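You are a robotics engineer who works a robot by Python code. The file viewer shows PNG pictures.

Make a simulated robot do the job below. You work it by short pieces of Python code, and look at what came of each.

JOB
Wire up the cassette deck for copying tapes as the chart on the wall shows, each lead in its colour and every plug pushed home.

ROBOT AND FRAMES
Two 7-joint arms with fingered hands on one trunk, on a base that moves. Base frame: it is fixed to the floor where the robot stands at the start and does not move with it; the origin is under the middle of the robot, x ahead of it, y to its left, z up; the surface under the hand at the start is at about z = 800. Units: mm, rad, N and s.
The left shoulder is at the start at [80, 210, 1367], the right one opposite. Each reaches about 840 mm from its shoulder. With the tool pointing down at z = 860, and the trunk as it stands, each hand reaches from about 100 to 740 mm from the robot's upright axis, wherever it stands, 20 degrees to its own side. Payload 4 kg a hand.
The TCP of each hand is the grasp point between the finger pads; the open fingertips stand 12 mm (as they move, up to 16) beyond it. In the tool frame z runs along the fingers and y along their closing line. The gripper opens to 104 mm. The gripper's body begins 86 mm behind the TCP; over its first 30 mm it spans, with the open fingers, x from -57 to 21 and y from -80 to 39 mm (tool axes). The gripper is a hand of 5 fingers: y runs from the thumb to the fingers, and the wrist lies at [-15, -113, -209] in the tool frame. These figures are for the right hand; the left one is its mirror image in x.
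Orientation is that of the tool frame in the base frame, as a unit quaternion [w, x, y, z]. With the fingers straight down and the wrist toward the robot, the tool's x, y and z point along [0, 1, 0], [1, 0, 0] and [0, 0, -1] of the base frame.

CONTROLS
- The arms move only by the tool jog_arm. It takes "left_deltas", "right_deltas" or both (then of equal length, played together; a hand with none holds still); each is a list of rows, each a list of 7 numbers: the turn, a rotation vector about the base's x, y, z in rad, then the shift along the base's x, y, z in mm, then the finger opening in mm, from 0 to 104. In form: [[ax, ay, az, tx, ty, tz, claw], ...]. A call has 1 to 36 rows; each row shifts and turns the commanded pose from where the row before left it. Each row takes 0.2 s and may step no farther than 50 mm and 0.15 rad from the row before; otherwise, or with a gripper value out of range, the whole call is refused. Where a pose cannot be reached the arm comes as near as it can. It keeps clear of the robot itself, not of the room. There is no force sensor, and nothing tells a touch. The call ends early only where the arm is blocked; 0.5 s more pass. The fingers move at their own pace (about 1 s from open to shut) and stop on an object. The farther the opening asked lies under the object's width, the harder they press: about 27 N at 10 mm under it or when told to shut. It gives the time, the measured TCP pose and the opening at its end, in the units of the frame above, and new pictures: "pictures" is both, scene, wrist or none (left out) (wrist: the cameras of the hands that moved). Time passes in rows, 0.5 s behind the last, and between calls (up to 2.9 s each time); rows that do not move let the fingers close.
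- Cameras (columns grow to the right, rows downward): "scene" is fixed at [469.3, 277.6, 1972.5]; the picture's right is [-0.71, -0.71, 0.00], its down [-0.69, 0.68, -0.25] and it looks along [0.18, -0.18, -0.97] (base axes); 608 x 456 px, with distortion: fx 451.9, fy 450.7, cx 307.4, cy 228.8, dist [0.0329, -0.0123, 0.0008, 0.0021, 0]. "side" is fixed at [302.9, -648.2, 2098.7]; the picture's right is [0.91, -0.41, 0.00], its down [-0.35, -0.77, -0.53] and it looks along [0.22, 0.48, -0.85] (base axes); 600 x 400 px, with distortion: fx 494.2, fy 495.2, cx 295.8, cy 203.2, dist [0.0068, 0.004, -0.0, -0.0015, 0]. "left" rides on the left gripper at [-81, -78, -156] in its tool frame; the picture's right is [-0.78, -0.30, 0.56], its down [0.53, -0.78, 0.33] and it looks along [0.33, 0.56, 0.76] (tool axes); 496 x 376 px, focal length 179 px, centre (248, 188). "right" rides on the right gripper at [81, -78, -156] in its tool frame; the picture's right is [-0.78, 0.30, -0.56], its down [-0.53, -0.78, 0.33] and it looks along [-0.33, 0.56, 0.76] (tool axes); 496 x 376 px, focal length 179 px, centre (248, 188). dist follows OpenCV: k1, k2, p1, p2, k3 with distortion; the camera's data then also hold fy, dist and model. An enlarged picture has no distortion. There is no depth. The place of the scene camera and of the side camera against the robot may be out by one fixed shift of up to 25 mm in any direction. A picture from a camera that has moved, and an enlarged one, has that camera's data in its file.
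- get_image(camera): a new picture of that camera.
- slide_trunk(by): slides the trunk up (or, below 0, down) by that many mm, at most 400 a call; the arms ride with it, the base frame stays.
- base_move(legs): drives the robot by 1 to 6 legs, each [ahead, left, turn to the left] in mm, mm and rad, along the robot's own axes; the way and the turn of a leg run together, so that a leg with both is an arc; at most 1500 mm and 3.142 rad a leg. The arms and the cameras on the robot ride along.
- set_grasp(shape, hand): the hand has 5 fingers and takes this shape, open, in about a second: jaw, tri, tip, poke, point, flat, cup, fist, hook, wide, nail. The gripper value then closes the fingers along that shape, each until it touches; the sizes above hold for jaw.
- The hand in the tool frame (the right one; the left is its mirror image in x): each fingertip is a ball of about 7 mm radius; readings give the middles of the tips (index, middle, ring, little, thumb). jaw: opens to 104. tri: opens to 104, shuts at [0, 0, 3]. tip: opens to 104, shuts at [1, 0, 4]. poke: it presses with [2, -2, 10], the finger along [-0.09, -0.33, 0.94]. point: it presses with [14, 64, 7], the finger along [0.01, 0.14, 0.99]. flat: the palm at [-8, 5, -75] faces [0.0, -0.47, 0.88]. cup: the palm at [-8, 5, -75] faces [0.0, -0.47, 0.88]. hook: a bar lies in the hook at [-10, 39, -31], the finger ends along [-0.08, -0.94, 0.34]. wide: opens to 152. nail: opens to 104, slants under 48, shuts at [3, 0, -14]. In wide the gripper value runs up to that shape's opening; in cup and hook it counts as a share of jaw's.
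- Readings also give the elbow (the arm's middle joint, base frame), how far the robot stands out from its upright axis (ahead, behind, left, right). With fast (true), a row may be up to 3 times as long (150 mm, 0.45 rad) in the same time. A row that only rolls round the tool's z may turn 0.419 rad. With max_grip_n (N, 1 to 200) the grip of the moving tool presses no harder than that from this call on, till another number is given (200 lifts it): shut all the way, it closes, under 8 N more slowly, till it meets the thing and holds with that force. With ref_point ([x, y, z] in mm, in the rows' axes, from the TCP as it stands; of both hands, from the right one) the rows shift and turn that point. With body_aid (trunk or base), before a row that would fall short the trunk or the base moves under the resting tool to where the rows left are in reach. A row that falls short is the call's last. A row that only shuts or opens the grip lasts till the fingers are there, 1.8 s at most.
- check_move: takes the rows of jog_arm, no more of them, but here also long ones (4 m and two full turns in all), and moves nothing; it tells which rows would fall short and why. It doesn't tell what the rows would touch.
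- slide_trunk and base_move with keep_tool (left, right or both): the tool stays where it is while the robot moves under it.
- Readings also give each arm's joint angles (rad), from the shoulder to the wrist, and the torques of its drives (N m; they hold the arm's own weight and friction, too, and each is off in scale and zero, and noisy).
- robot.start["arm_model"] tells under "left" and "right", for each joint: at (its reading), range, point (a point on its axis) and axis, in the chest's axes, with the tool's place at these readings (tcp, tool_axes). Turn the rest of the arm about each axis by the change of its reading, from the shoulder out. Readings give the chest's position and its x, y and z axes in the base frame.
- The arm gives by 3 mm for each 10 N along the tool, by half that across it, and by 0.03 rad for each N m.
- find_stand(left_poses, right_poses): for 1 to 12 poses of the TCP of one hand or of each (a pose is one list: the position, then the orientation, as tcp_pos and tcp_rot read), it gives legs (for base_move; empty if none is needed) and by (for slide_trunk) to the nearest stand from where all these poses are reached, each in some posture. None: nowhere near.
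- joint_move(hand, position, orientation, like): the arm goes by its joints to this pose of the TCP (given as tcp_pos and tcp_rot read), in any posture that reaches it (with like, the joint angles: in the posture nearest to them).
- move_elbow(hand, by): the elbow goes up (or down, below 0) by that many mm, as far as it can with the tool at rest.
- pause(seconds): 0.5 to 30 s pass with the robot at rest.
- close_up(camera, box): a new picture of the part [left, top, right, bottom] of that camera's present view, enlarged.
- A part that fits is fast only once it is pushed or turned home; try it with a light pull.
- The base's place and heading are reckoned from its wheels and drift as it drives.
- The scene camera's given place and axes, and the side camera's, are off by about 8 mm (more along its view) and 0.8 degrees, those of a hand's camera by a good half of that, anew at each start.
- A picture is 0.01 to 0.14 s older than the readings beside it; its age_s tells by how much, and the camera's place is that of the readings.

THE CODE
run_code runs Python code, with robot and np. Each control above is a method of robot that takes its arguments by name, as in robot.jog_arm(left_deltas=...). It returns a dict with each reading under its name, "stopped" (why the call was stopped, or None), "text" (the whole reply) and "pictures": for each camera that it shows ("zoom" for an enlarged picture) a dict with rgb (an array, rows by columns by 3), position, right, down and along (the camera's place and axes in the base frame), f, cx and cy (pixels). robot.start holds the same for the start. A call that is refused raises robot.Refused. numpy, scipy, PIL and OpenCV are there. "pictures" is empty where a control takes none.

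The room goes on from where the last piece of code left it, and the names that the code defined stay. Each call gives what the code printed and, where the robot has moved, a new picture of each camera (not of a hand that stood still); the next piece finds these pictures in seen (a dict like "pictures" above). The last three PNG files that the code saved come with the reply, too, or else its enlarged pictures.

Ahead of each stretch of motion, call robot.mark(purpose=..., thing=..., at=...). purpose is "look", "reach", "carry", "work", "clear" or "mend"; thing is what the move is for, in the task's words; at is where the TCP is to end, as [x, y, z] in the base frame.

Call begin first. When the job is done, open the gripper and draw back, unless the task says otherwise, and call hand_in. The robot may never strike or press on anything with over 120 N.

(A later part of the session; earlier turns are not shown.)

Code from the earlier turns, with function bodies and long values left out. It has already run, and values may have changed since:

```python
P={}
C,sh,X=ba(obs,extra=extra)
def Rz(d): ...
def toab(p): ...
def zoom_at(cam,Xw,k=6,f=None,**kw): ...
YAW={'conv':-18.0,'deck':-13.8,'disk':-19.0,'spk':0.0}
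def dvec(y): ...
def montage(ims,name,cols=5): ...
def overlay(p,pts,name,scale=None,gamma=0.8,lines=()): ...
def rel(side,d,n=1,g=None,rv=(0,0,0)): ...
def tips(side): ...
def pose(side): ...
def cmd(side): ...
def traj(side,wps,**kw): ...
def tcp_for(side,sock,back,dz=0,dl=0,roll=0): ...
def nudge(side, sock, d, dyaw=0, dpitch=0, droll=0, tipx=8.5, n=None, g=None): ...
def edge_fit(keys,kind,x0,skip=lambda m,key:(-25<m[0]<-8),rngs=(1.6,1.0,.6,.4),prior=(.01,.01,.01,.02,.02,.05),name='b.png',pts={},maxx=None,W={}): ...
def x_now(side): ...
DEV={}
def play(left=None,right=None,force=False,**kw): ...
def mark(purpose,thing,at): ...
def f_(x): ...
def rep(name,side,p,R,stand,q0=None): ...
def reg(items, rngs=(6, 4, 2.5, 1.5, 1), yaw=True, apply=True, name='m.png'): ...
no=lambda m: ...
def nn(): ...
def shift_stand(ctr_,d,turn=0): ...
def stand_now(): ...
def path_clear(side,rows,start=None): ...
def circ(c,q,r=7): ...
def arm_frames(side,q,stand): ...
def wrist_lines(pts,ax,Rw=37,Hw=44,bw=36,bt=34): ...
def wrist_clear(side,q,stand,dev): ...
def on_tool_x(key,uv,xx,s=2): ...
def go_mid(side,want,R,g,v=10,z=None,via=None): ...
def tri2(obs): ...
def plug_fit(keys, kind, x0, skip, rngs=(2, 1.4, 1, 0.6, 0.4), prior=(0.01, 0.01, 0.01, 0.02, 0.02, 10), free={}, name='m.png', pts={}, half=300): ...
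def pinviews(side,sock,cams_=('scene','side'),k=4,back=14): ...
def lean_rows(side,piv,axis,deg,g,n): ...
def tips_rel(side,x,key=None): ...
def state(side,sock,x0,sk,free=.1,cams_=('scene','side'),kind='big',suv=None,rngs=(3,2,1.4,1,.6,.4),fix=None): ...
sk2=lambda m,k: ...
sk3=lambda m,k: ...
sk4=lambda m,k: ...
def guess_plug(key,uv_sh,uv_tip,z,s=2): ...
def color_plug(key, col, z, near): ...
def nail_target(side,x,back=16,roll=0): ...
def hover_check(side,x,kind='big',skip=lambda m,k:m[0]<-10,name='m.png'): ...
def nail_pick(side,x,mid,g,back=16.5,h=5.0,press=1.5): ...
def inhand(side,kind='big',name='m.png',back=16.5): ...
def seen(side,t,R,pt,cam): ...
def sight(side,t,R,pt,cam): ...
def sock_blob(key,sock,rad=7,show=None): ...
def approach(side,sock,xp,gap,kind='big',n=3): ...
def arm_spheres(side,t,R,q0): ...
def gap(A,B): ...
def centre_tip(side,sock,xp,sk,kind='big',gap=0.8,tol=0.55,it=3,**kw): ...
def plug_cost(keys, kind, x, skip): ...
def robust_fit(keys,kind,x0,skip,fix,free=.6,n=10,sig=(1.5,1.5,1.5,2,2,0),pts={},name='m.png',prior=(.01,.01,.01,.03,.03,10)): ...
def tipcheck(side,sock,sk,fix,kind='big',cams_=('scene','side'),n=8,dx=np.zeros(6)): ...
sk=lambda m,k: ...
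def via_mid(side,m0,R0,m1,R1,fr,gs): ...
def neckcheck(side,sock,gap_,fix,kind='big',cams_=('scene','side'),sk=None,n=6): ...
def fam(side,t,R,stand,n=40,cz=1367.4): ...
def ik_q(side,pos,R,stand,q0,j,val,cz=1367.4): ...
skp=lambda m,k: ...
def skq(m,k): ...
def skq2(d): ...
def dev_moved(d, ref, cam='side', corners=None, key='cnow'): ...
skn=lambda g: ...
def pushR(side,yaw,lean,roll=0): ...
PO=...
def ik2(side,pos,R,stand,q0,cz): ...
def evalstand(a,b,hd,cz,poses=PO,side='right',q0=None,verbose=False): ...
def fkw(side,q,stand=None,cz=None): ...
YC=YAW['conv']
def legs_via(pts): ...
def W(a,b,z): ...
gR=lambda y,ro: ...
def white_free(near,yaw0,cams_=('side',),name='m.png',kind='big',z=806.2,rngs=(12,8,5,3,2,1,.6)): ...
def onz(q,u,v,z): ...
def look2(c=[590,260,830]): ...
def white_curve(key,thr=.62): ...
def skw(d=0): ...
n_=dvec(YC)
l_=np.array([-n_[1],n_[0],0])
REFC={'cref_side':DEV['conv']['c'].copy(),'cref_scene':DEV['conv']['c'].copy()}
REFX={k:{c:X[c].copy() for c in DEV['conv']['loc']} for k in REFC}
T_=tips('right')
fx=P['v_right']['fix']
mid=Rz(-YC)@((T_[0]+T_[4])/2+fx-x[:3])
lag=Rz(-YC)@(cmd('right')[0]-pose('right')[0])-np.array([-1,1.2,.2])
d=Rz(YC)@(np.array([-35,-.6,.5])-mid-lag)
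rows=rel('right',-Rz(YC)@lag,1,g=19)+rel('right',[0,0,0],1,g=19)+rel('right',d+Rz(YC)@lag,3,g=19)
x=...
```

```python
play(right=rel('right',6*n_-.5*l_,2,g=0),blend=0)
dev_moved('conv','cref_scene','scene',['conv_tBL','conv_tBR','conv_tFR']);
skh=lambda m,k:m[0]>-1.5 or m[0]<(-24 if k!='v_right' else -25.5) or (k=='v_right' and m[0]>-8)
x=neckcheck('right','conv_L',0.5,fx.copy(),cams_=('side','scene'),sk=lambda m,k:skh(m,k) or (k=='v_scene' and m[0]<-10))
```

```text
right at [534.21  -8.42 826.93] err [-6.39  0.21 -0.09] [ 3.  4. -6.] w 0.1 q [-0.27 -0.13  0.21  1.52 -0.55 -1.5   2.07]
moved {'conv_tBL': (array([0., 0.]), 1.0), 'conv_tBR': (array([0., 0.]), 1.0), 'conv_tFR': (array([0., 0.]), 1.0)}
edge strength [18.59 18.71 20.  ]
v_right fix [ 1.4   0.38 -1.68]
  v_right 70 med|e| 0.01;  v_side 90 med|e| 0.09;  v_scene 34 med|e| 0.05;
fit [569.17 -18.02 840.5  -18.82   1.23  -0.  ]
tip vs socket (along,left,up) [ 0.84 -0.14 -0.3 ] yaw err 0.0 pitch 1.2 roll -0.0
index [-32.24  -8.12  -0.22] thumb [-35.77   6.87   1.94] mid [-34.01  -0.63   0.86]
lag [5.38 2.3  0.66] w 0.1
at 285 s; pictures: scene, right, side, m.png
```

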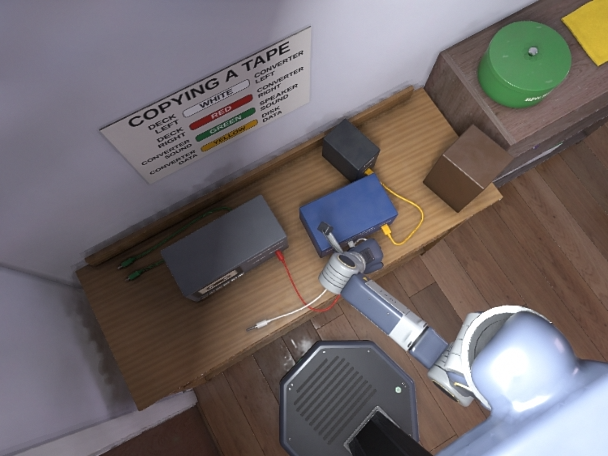

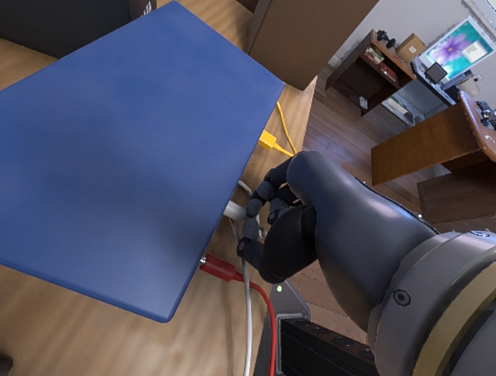

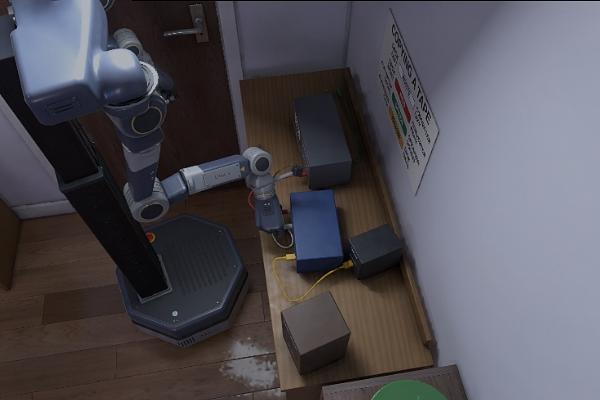

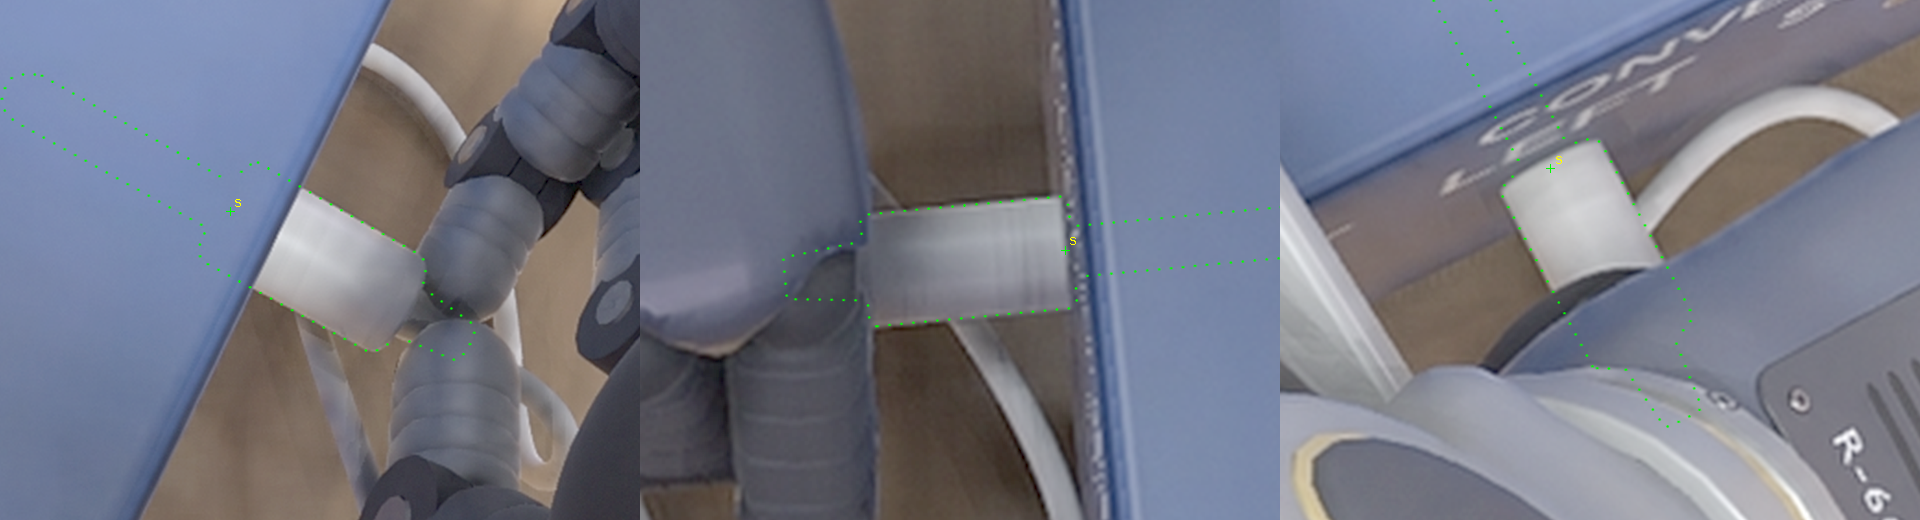

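```python
play(right=rel('right',1.0*n_,1,g=0)+rel('right',[0,0,0],1,g=0)+rel('right',-11*n_,3,g=0),blend=0)
dev_moved('conv','cref_scene','scene',['conv_tBL','conv_tBR','conv_tFR']);
x=neckcheck('right','conv_L',0,fx.copy(),cams_=('side','scene'),sk=lambda m,k:m[0]>-1.5 or m[0]<-26.5 or (k=='v_right' and m[0]>-8) or (k=='v_scene' and m[0]<-10))
```

```text
right at [532.49  -7.82 826.77] err [ 1.35 -2.44 -0.25] [ 4. -3. -5.] w 0.1 q [-0.27 -0.15  0.2   1.54 -0.55 -1.5   2.08]
moved {'conv_tBL': (array([0., 0.]), 1.0), 'conv_tBR': (array([0., 0.]), 1.0), 'conv_tFR': (array([0., 0.]), 1.0)}
edge strength [18.25 17.51 19.91]
v_right fix [ 1.26  1.78 -2.13]
  v_right 82 med|e| 0.01;  v_side 107 med|e| 0.09;  v_scene 34 med|e| 0.05;
fit [568.07 -17.38 840.58 -19.35   1.25  -0.  ]
tip vs socket (along,left,up) [-0.4   0.11 -0.22] yaw err -0.5 pitch 1.2 roll -0.0
index [-33.47  -7.88   0.25] thumb [-35.54   7.18   1.76] mid [-34.5   -0.35   1.  ]
lag [-2.72  2.73 -0.32] w 0.1
at 286 s; pictures: scene, side, m.png
```

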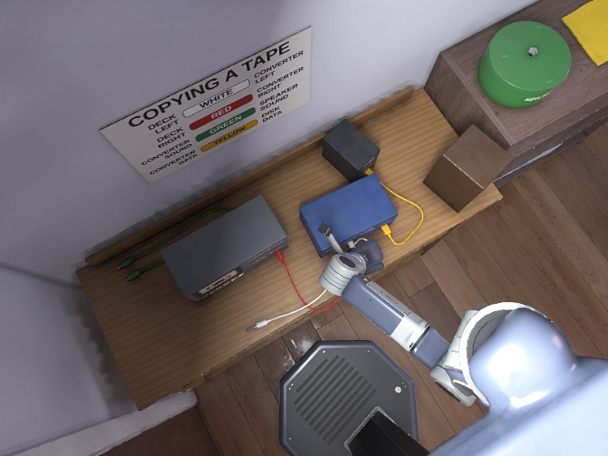

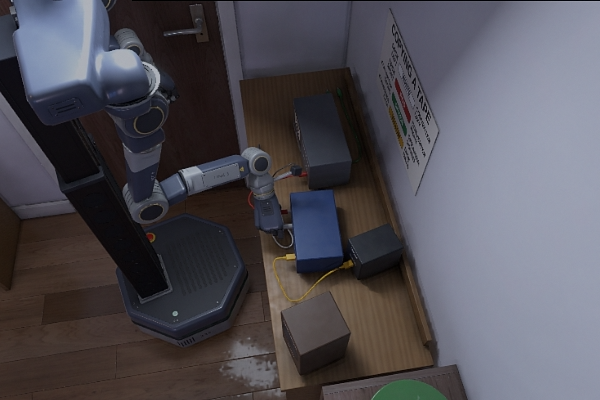

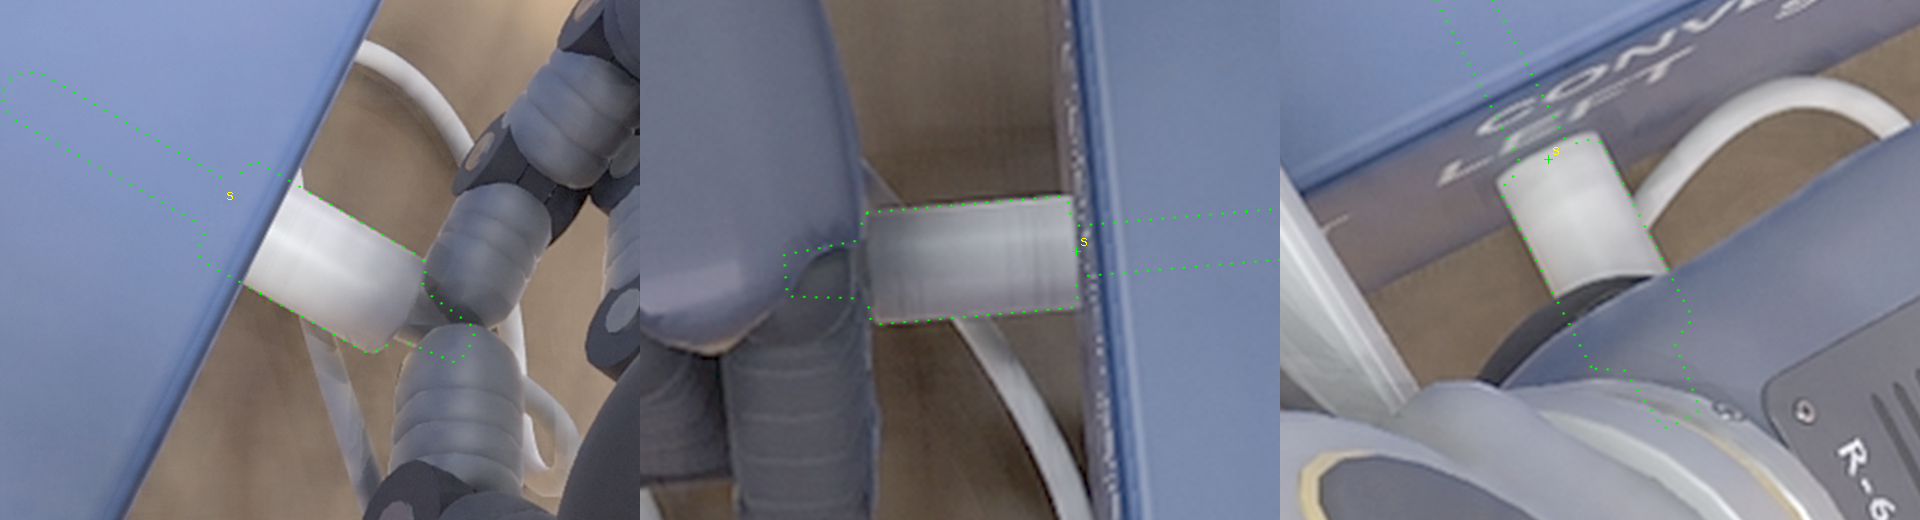

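```python
xWL=np.r_[X['conv_L'],YC,0,0]
zoom_at('scene',W(525,450,806),k=6,key='wf'); o=color_plug('wf','white',806,W(525,445,806)); print([(toab(a).round(),round(b)) for a,b in o[:3]])
yw=o[0][1]%180
xf=edge_fit(['wf'],'big',np.r_[o[0][0]+13*dvec(yw),yw,0,0],skip=lambda m,k:m[0]<-26,prior=(.01,.01,3,.003,3,3),name='m.png',rngs=(6,4,3,2,1,.6)); print(toab(xf[:3]))
xf[2]=806.5
tp,Rp_=nail_target('right',xf,back=17)
mark('reach','white plug for deck LEFT',tp)
t0,R0=cmd('right')
rows=rel('right',1.5*n_,1,g=21)+rel('right',[0,0,0],1,g=21); play(right=rows,blend=0)
t0,R0=cmd('right')
rows=traj('right',[(t0+[0,0,40]-3*n_,R0,21),(W(505,230,905),gR(10,4),22),(tp+[0,0,75]-25*dvec(xf[3]),gR(xf[3]-6,0),23),(tp+[0,0,19],Rp_,24)],v=36)
path_clear('right',rows); r=play(right=rows)
xx,mid=hover_check('right',xf)
```

```text
[(array([492., 428.]), 67)]
  wf 180 med|e| 0.07;
fit [588.9  303.09 806.    67.24   0.    -0.  ]
[494.25 440.89]
right at [533.77  -5.15 826.97] err [ 1.22  0.71 -0.04] [ 5. -1. -4.] w 21.7 q [-0.27 -0.14  0.2   1.54 -0.55 -1.5   2.08]
clearance {'conv': 30} q [ 1.12 -0.39 -1.49  1.31 -1.01 -0.95  1.15]
right at [581.94 285.7  817.45] err [ 0.32  0.71 -0.35] [-2.  1. -3.] w 24.6 q [-0.64  0.07 -0.22  1.31 -0.64 -1.24  1.45]
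  v_right 76 med|e| 0.13;
fit [586.71 302.01 806.5   61.16   0.    -0.  ]
index [-12.29 -22.43  22.96] thumb [-16.92  15.29  24.51] mid [-14.61  -3.57  23.74]
at 291 s; pictures: scene, right, side, m.png
```

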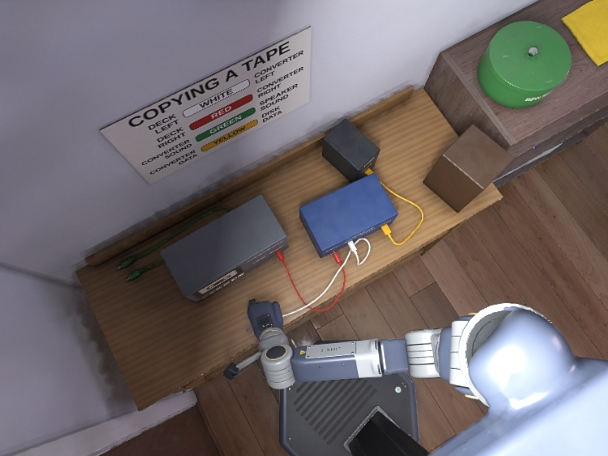

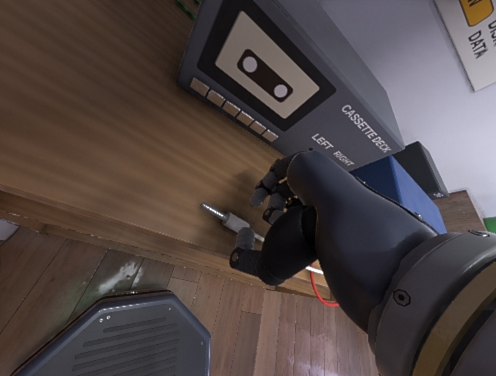

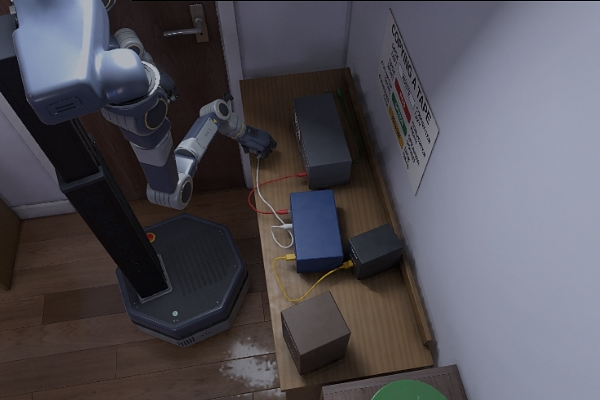

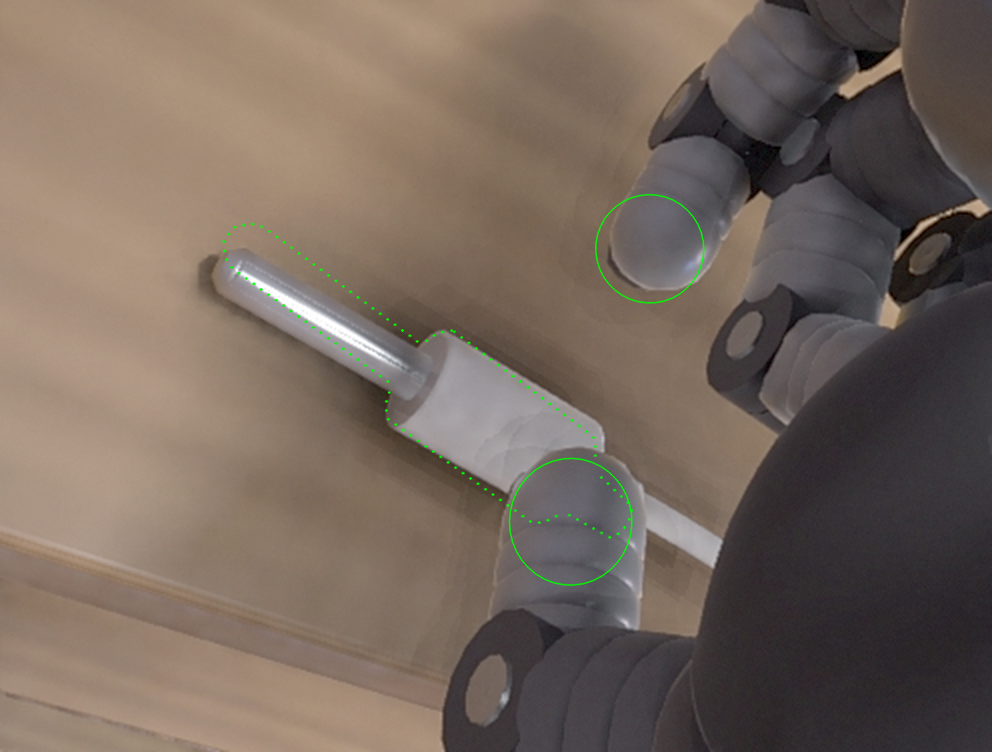

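```python
x0=xf.copy(); x0[:2]+=[-2.8,-.6]; x0[2]=807
key='v_right'
xx=edge_fit([key],'big',x0,skip=lambda m,k:m[0]<-10,prior=(.01,.01,3,.05,3,3),name='m.png',rngs=(1.5,1,.6,.4)); T_=tips('right')
o=[Rz(-xx[3])@(T_[i]-xx[:3]) for i in(0,4)]; mid=(o[0]+o[1])/2; print(o,mid)
```

```text
v_right 125 med|e| 0.01;
fit [585.92 302.5  807.    67.44   0.01  -0.  ]
[array([-14.82, -21.87,  22.46]), array([-15.3 ,  16.13,  24.01])] [-15.06  -2.87  23.23]
at 291 s; pictures: m.png
```

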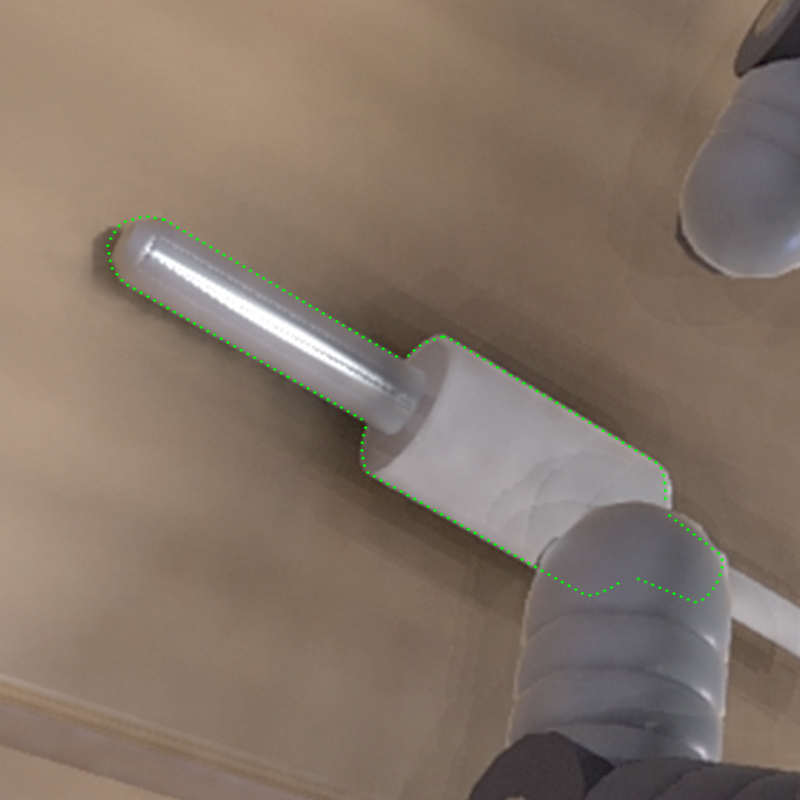

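```python
e=nail_pick('right',xx,mid,24,back=16.5,h=5.0,press=1.6)
T_=tips('right'); m2=Rz(-xx[3])@((T_[0]+T_[4])/2-xx[:3]); print(m2)
if m2[2]<5.8 and abs(m2[1])<2.5:
    play(right=rel('right',[0,0,0],1,g=0),max_grip_n=5,blend=0)
    mark('carry','white plug to deck LEFT',PO['deckL2'][0])
    play(right=rel('right',[0,0,24],3,g=0),blend=0.3)
    xi=inhand('right')
```

```text
right at [579.79 284.34 797.68] err [ 1.54 -0.76 -0.18] [-2. -0. -1.] w 24.6 q [-0.64  0.07 -0.23  1.24 -0.66 -1.19  1.5 ]
stands above its aim by -1.2
[-16.78  -1.58   3.5 ]
right at [579.69 284.05 797.97] err [ 1.44 -1.05  0.11] [-1.  1. -2.] w 8.0 q [-0.64  0.07 -0.23  1.24 -0.65 -1.19  1.5 ]
right at [579.3  285.97 822.23] err [1.06 0.87 0.37] [-0. -0. -3.] w 7.8 q [-0.64  0.06 -0.23  1.33 -0.64 -1.25  1.45]
  v_right 123 med|e| 0.03;
fit [586.45 303.83 831.46  66.9   -0.72  -0.  ]
index [-16.68 -13.34   1.7 ] thumb [-16.67  12.16   3.8 ] mid [-16.68  -0.59   2.75]
in hand [ 19.9   -1.7  -10.73] w 7.8
at 295 s; pictures: scene, right, side, m.png
```

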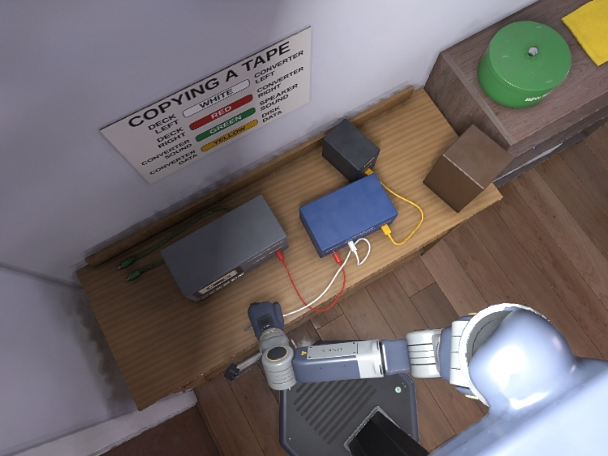

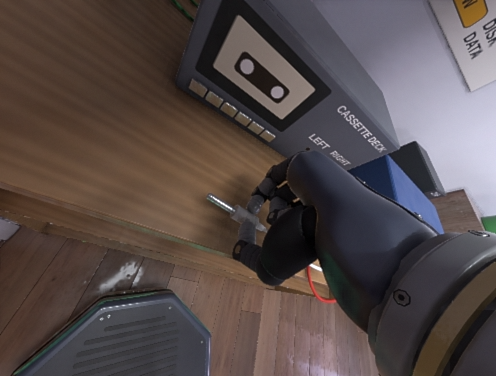

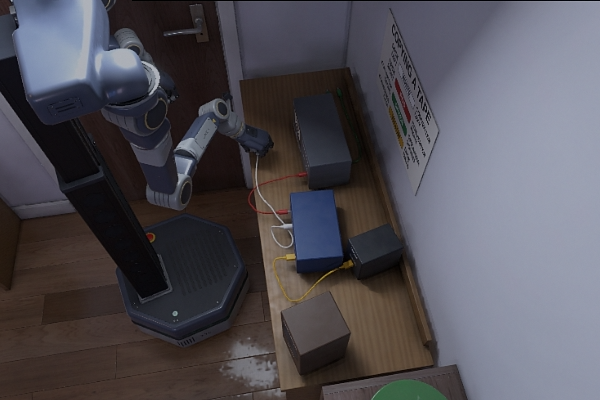

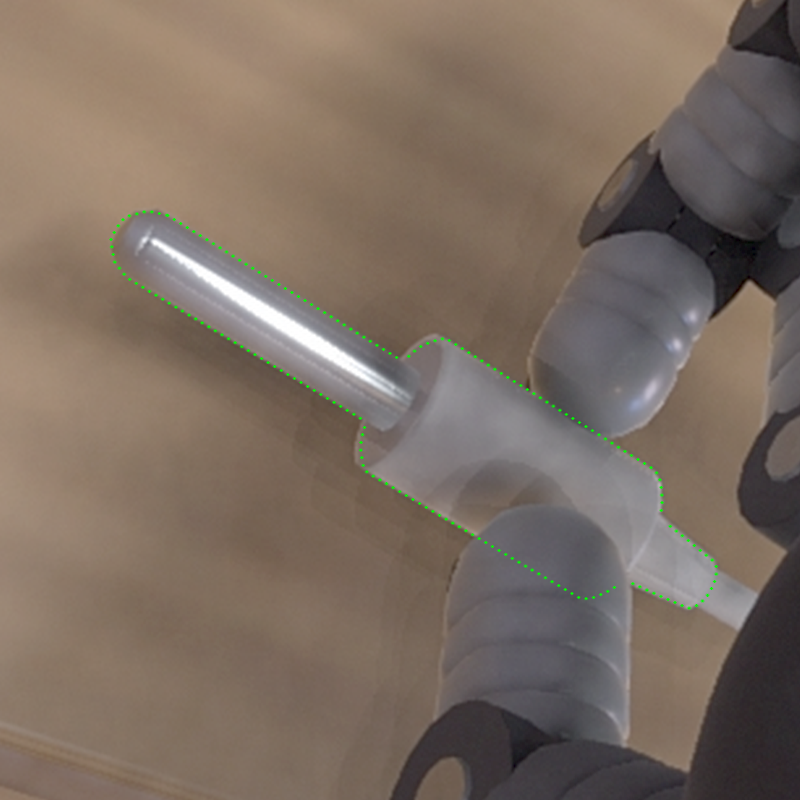

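```python
YD=YAW['deck']; print(YD)
for ro in(-12,-6,0,6,12,20):
    t1,R1=tcp_for('right','deck_L',32,roll=ro)
    print(ro,[[round(sight('right',t1,R1,X['deck_L']-b*dvec(YD),c)) for b in(0,15,30)] for c in('scene','side')])
```

```text
-13.61876554152471
-12 [[16, 5, -3], [29, 15, 1]]
-6 [[21, 10, 2], [29, 15, 0]]
0 [[15, 4, -7], [28, 16, 2]]
6 [[12, -1, -13], [24, 12, 1]]
12 [[10, -3, -17], [22, 8, -5]]
20 [[-2, -13, -22], [22, 8, -5]]
at 295 s; pictures: none, as the robot has not moved
```

```python
t1,R1=tcp_for('right','deck_L',37,roll=-2); t0,R0=cmd('right'); nD=dvec(YD); lD=np.array([-nD[1],nD[0],0])
wps=[(W(520,392,852),gR(35,0),0),(t1-14*nD+5*lD+[0,0,8],gR(-8,-2),0),(t1,R1,0)]
rows=traj('right',wps,v=25,w=.12); path_clear('right',rows); r=play(right=rows,blend=0)
pinviews('right','deck_L',back=16)
look2([560,200,830])
montage([overlay(P[k],{'S':X['deck_L']},None,scale=1,gamma=.55) for k in('v_right','v_scene','v_side')]+[overlay(P['a2'],{},None,scale=1,gamma=.6),overlay(P['a1'],{},None,scale=1,gamma=.6)],'m.png',3)
```

```text
clearance {'deck': 34} q [-0.97  0.86  1.53  0.7  -1.67 -1.41  2.19]
right at [642.85 193.02 830.36] err [ 1.14 -0.91  0.45] [-2. -1.  1.] w 7.8 q [-0.58  0.57  0.13  0.71 -0.57 -1.75  2.35]
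at 298 s; pictures: scene, right, side, m.png
```

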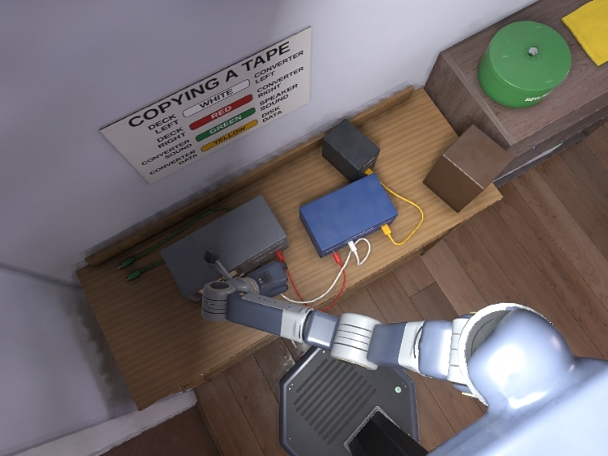

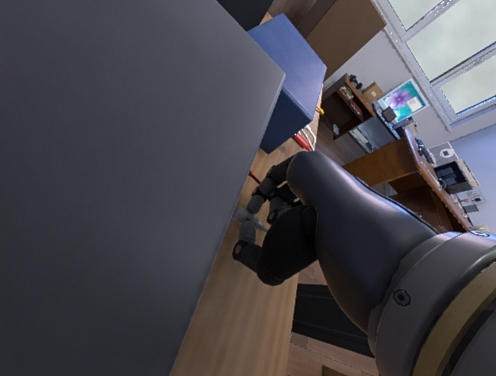

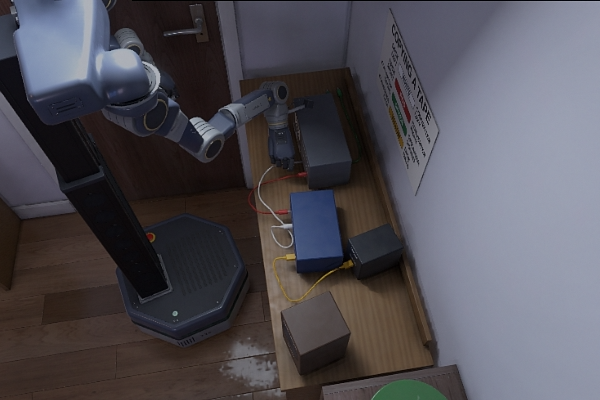

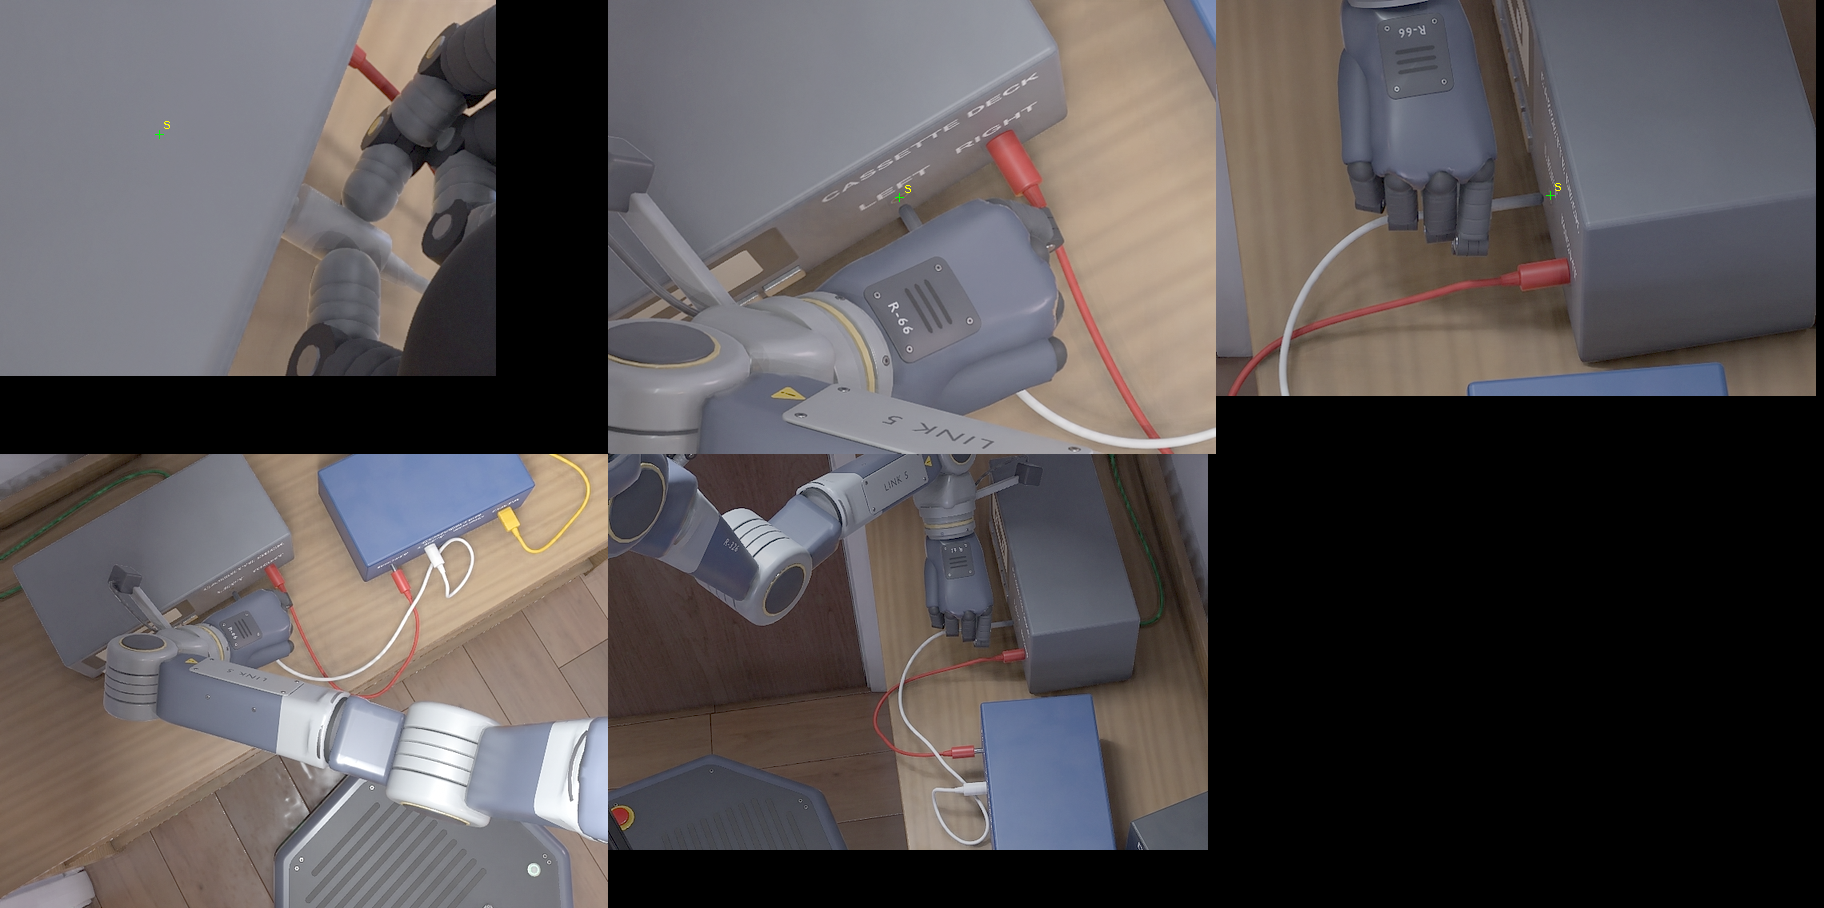

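```python
def skd(d=0):
    def f(m,k):
        if d>0 and m[0]>30-d-3: return True
        if k=='v_right': return m[0]<-27 or -22<m[0]<-10 or m[0]>-3-d
        if k=='v_scene': return m[0]<20
        return m[0]<4
    return f
x,e=tipcheck('right','deck_L',skd(),[1.2,.6,-.8])
```

```text
edge strength [12.5  14.45 16.11]
v_right fix [ 3.17  1.56 -0.96]
  v_right 45 med|e| 0.02;  v_scene 47 med|e| 0.04;  v_side 111 med|e| 0.00;
fit [665.21 191.04 839.1  -13.44  -0.76  -2.12]
tip vs socket (along,left,up) [-3.27  0.68 -2.07] yaw err 0.2 pitch -0.8 roll -2.1
index [-16.54 -11.53   2.54] thumb [-16.57  12.32   3.56] mid [-16.55   0.39   3.05]
lag [-1.15  1.73  0.28]
at 298 s; pictures: m.png
```

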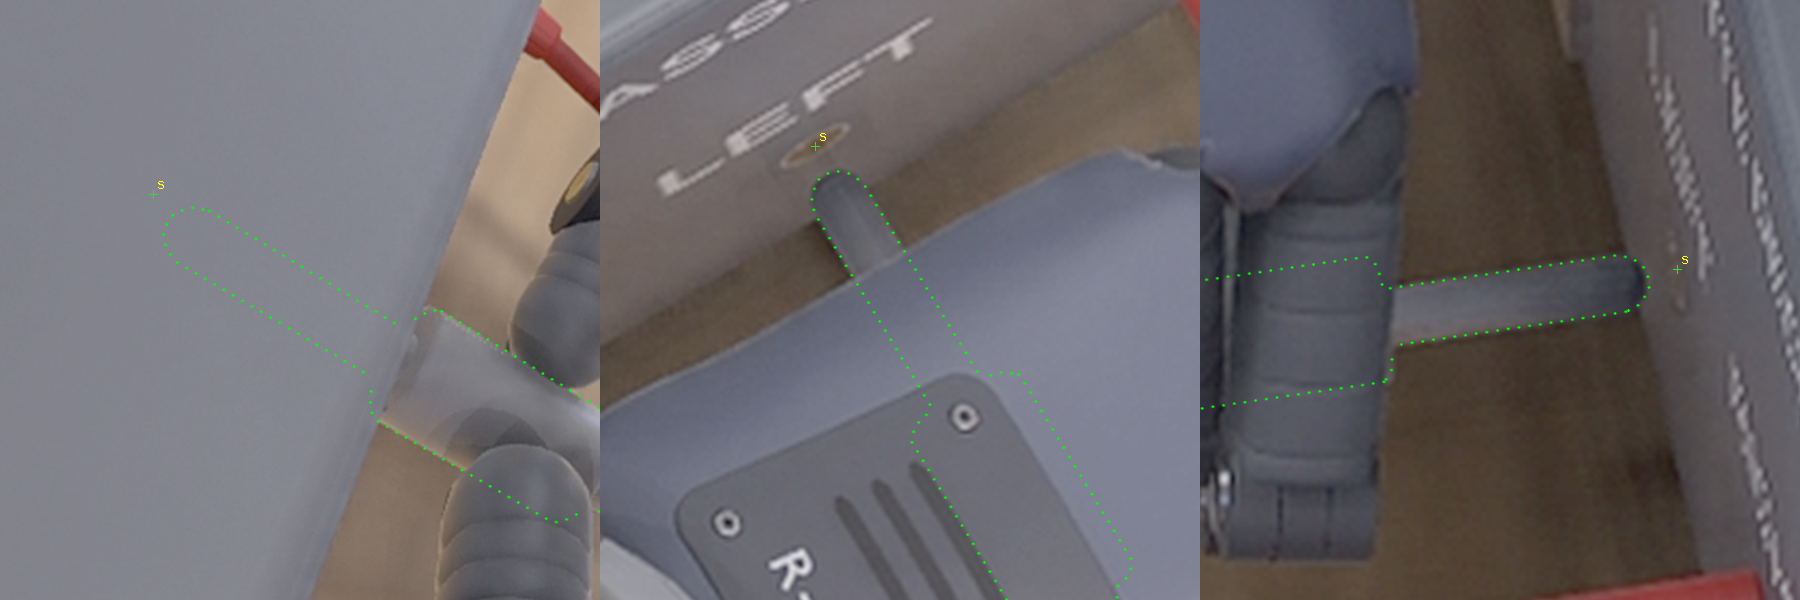

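```python
rows=nudge('right','deck_L',[1.5,-.7,2.1],dpitch=.5,tipx=30,n=2); play(right=rows,blend=0)
x,e=tipcheck('right','deck_L',skd(),P['v_right']['fix'].copy(),n=6)
```

```text
right at [643.61 192.88 830.37] err [ 0.52 -0.   -1.2 ] [-0. -2. -0.] w 7.8 q [-0.58  0.56  0.13  0.72 -0.58 -1.75  2.35]
edge strength [12.79 14.16 16.29]
v_right fix [ 2.35  1.31 -0.96]
  v_right 46 med|e| 0.02;  v_scene 47 med|e| 0.03;  v_side 111 med|e| 0.00;
fit [665.48 190.42 839.86 -13.52   0.06  -2.05]
tip vs socket (along,left,up) [-2.86  0.1  -0.88] yaw err 0.1 pitch 0.1 roll -2.1
index [-16.19 -11.2    3.15] thumb [-16.2   12.65   4.2 ] mid [-16.2    0.73   3.68]
lag [-1.15  0.74  0.83]
at 298 s; pictures: scene, side, m.png
```

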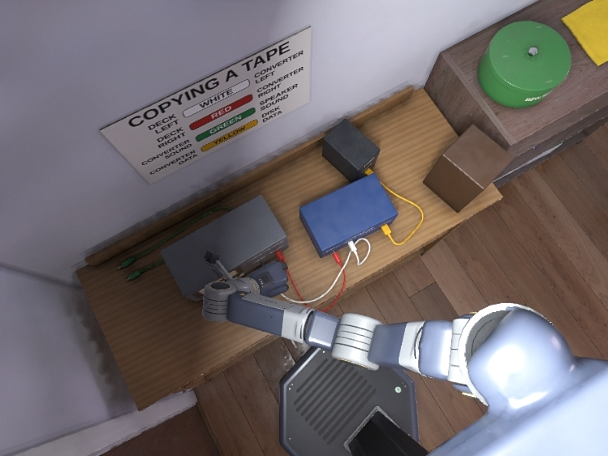

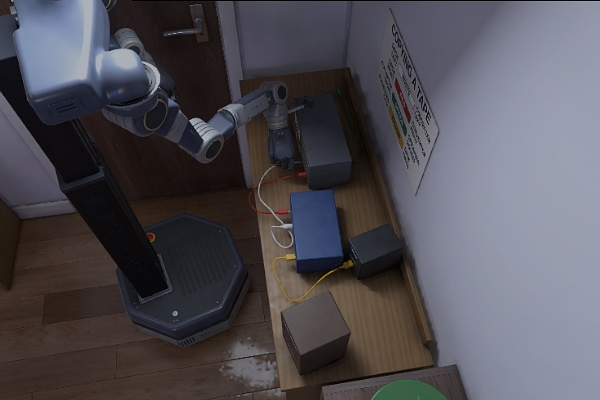

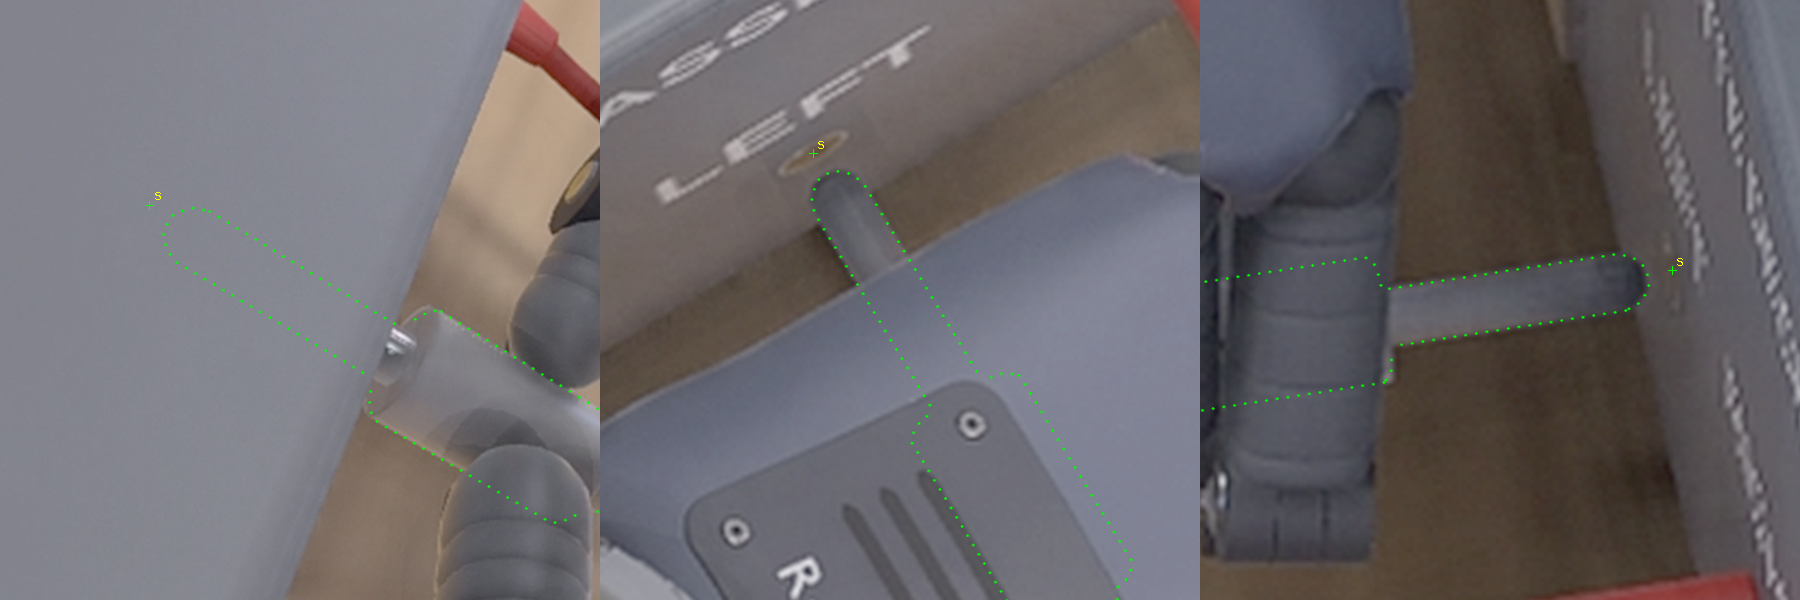

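```python
mark('work','white plug into deck LEFT',cmd('right')[0]+33*nD)
rows=nudge('right','deck_L',[1.5,-.1,.7],tipx=30,n=1)+rel('right',6*nD,2); play(right=rows,blend=0)
x,e=tipcheck('right','deck_L',skd(4),P['v_right']['fix'].copy(),n=6)
```

```text
right at [650.53 190.99 832.  ] err [ 0.17 -0.03 -0.28] [-0.  0. -2.] w 7.8 q [-0.57  0.58  0.13  0.7  -0.58 -1.74  2.34]
edge strength [ 7.09 15.51 16.22]
v_right fix [ 2.34  1.3  -0.99]
  v_right 20 med|e| 0.03;  v_scene 12 med|e| 0.07;  v_side 76 med|e| 0.00;
fit [672.8  189.22 840.63 -14.62   0.15  -2.07]
tip vs socket (along,left,up) [ 4.54  0.07 -0.07] yaw err -1.0 pitch 0.1 roll -2.1
index [-15.76 -12.11   2.65] thumb [-17.35  12.3    3.05] mid [-16.55   0.09   2.85]
lag [-0.62  0.38  1.08]
at 299 s; pictures: scene, right, side, m.png
```

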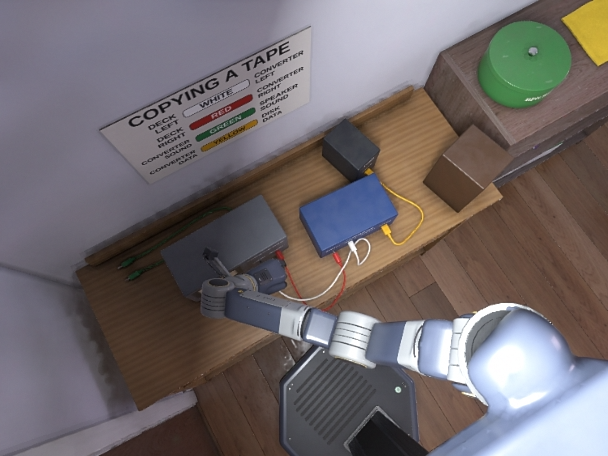

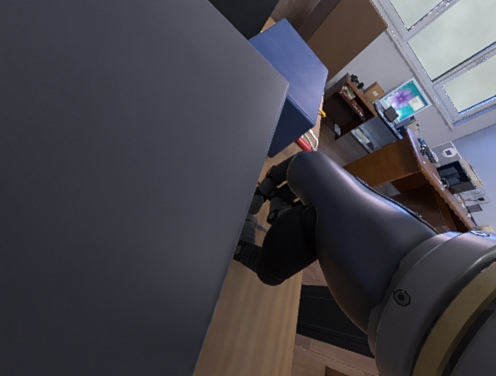

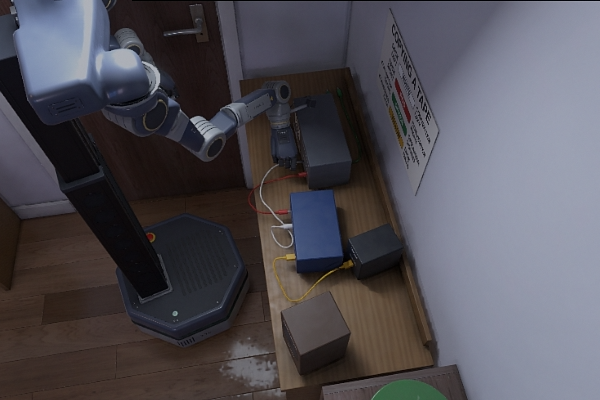

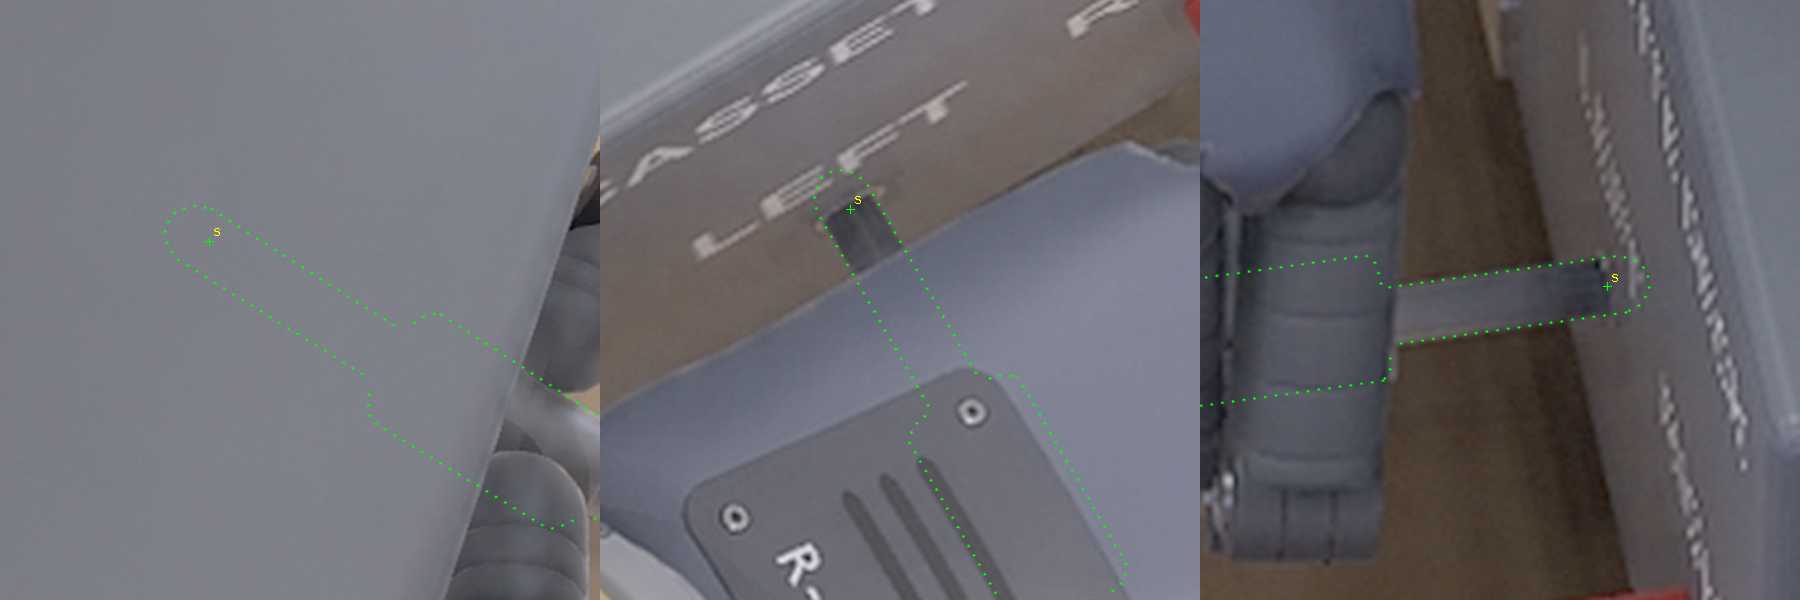

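```python
zoom_at('side',DEV['deck']['c'],k=3,key='dref_side'); zoom_at('scene',DEV['deck']['c'],k=3,key='dref_scene')
for k in('dref_side','dref_scene'): REFC[k]=DEV['deck']['c'].copy(); REFX[k]={c:X[c].copy() for c in DEV['deck']['loc']}
play(right=rel('right',6*nD-.6*lD,2),blend=0)
play(right=rel('right',[0,0,0],1)+rel('right',13.5*nD,4),max_grip_n=22,blend=0)
dev_moved('deck','dref_scene','scene',['deck_tBL','deck_tBR','deck_tFR']);
zoom_at('side',X['deck_L']-15*nD,k=6,key='v_side'); zoom_at('scene',X['deck_L']-15*nD,k=6,key='v_scene')
print('lag',Rz(-YD)@(cmd('right')[0]-pose('right')[0]), 'shoulder by hand',Rz(-YD)@(x_now('right')[:3]+P['v_right']['fix']-X['deck_L']))
montage([overlay(P[k],{'S':X['deck_L'],'10':X['deck_L']-10*nD},None,scale=1.8,gamma=.55)[150:650,300:800] for k in('v_scene','v_side')],'m.png',2)
```

```text
right at [655.96 189.34 831.9 ] err [-0.09  0.32 -0.37] [-1. -2.  0.] w 7.8 q [-0.56  0.6   0.13  0.67 -0.59 -1.73  2.34]
right at [665.65 186.39 830.87] err [-3.51  0.56 -1.4 ] [-2.  2. -1.] w 6.9 q [-0.53  0.64  0.13  0.6  -0.59 -1.7   2.34]
moved {'deck_tBL': (array([0., 0.]), 0.99), 'deck_tBR': (array([0., 0.]), 0.99), 'deck_tFR': (array([0., 0.]), 0.99)}
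lag [2.98 1.52 1.63] shoulder by hand [-9.54 -1.13 -0.73]
at 302 s; pictures: scene, right, side, m.png
```

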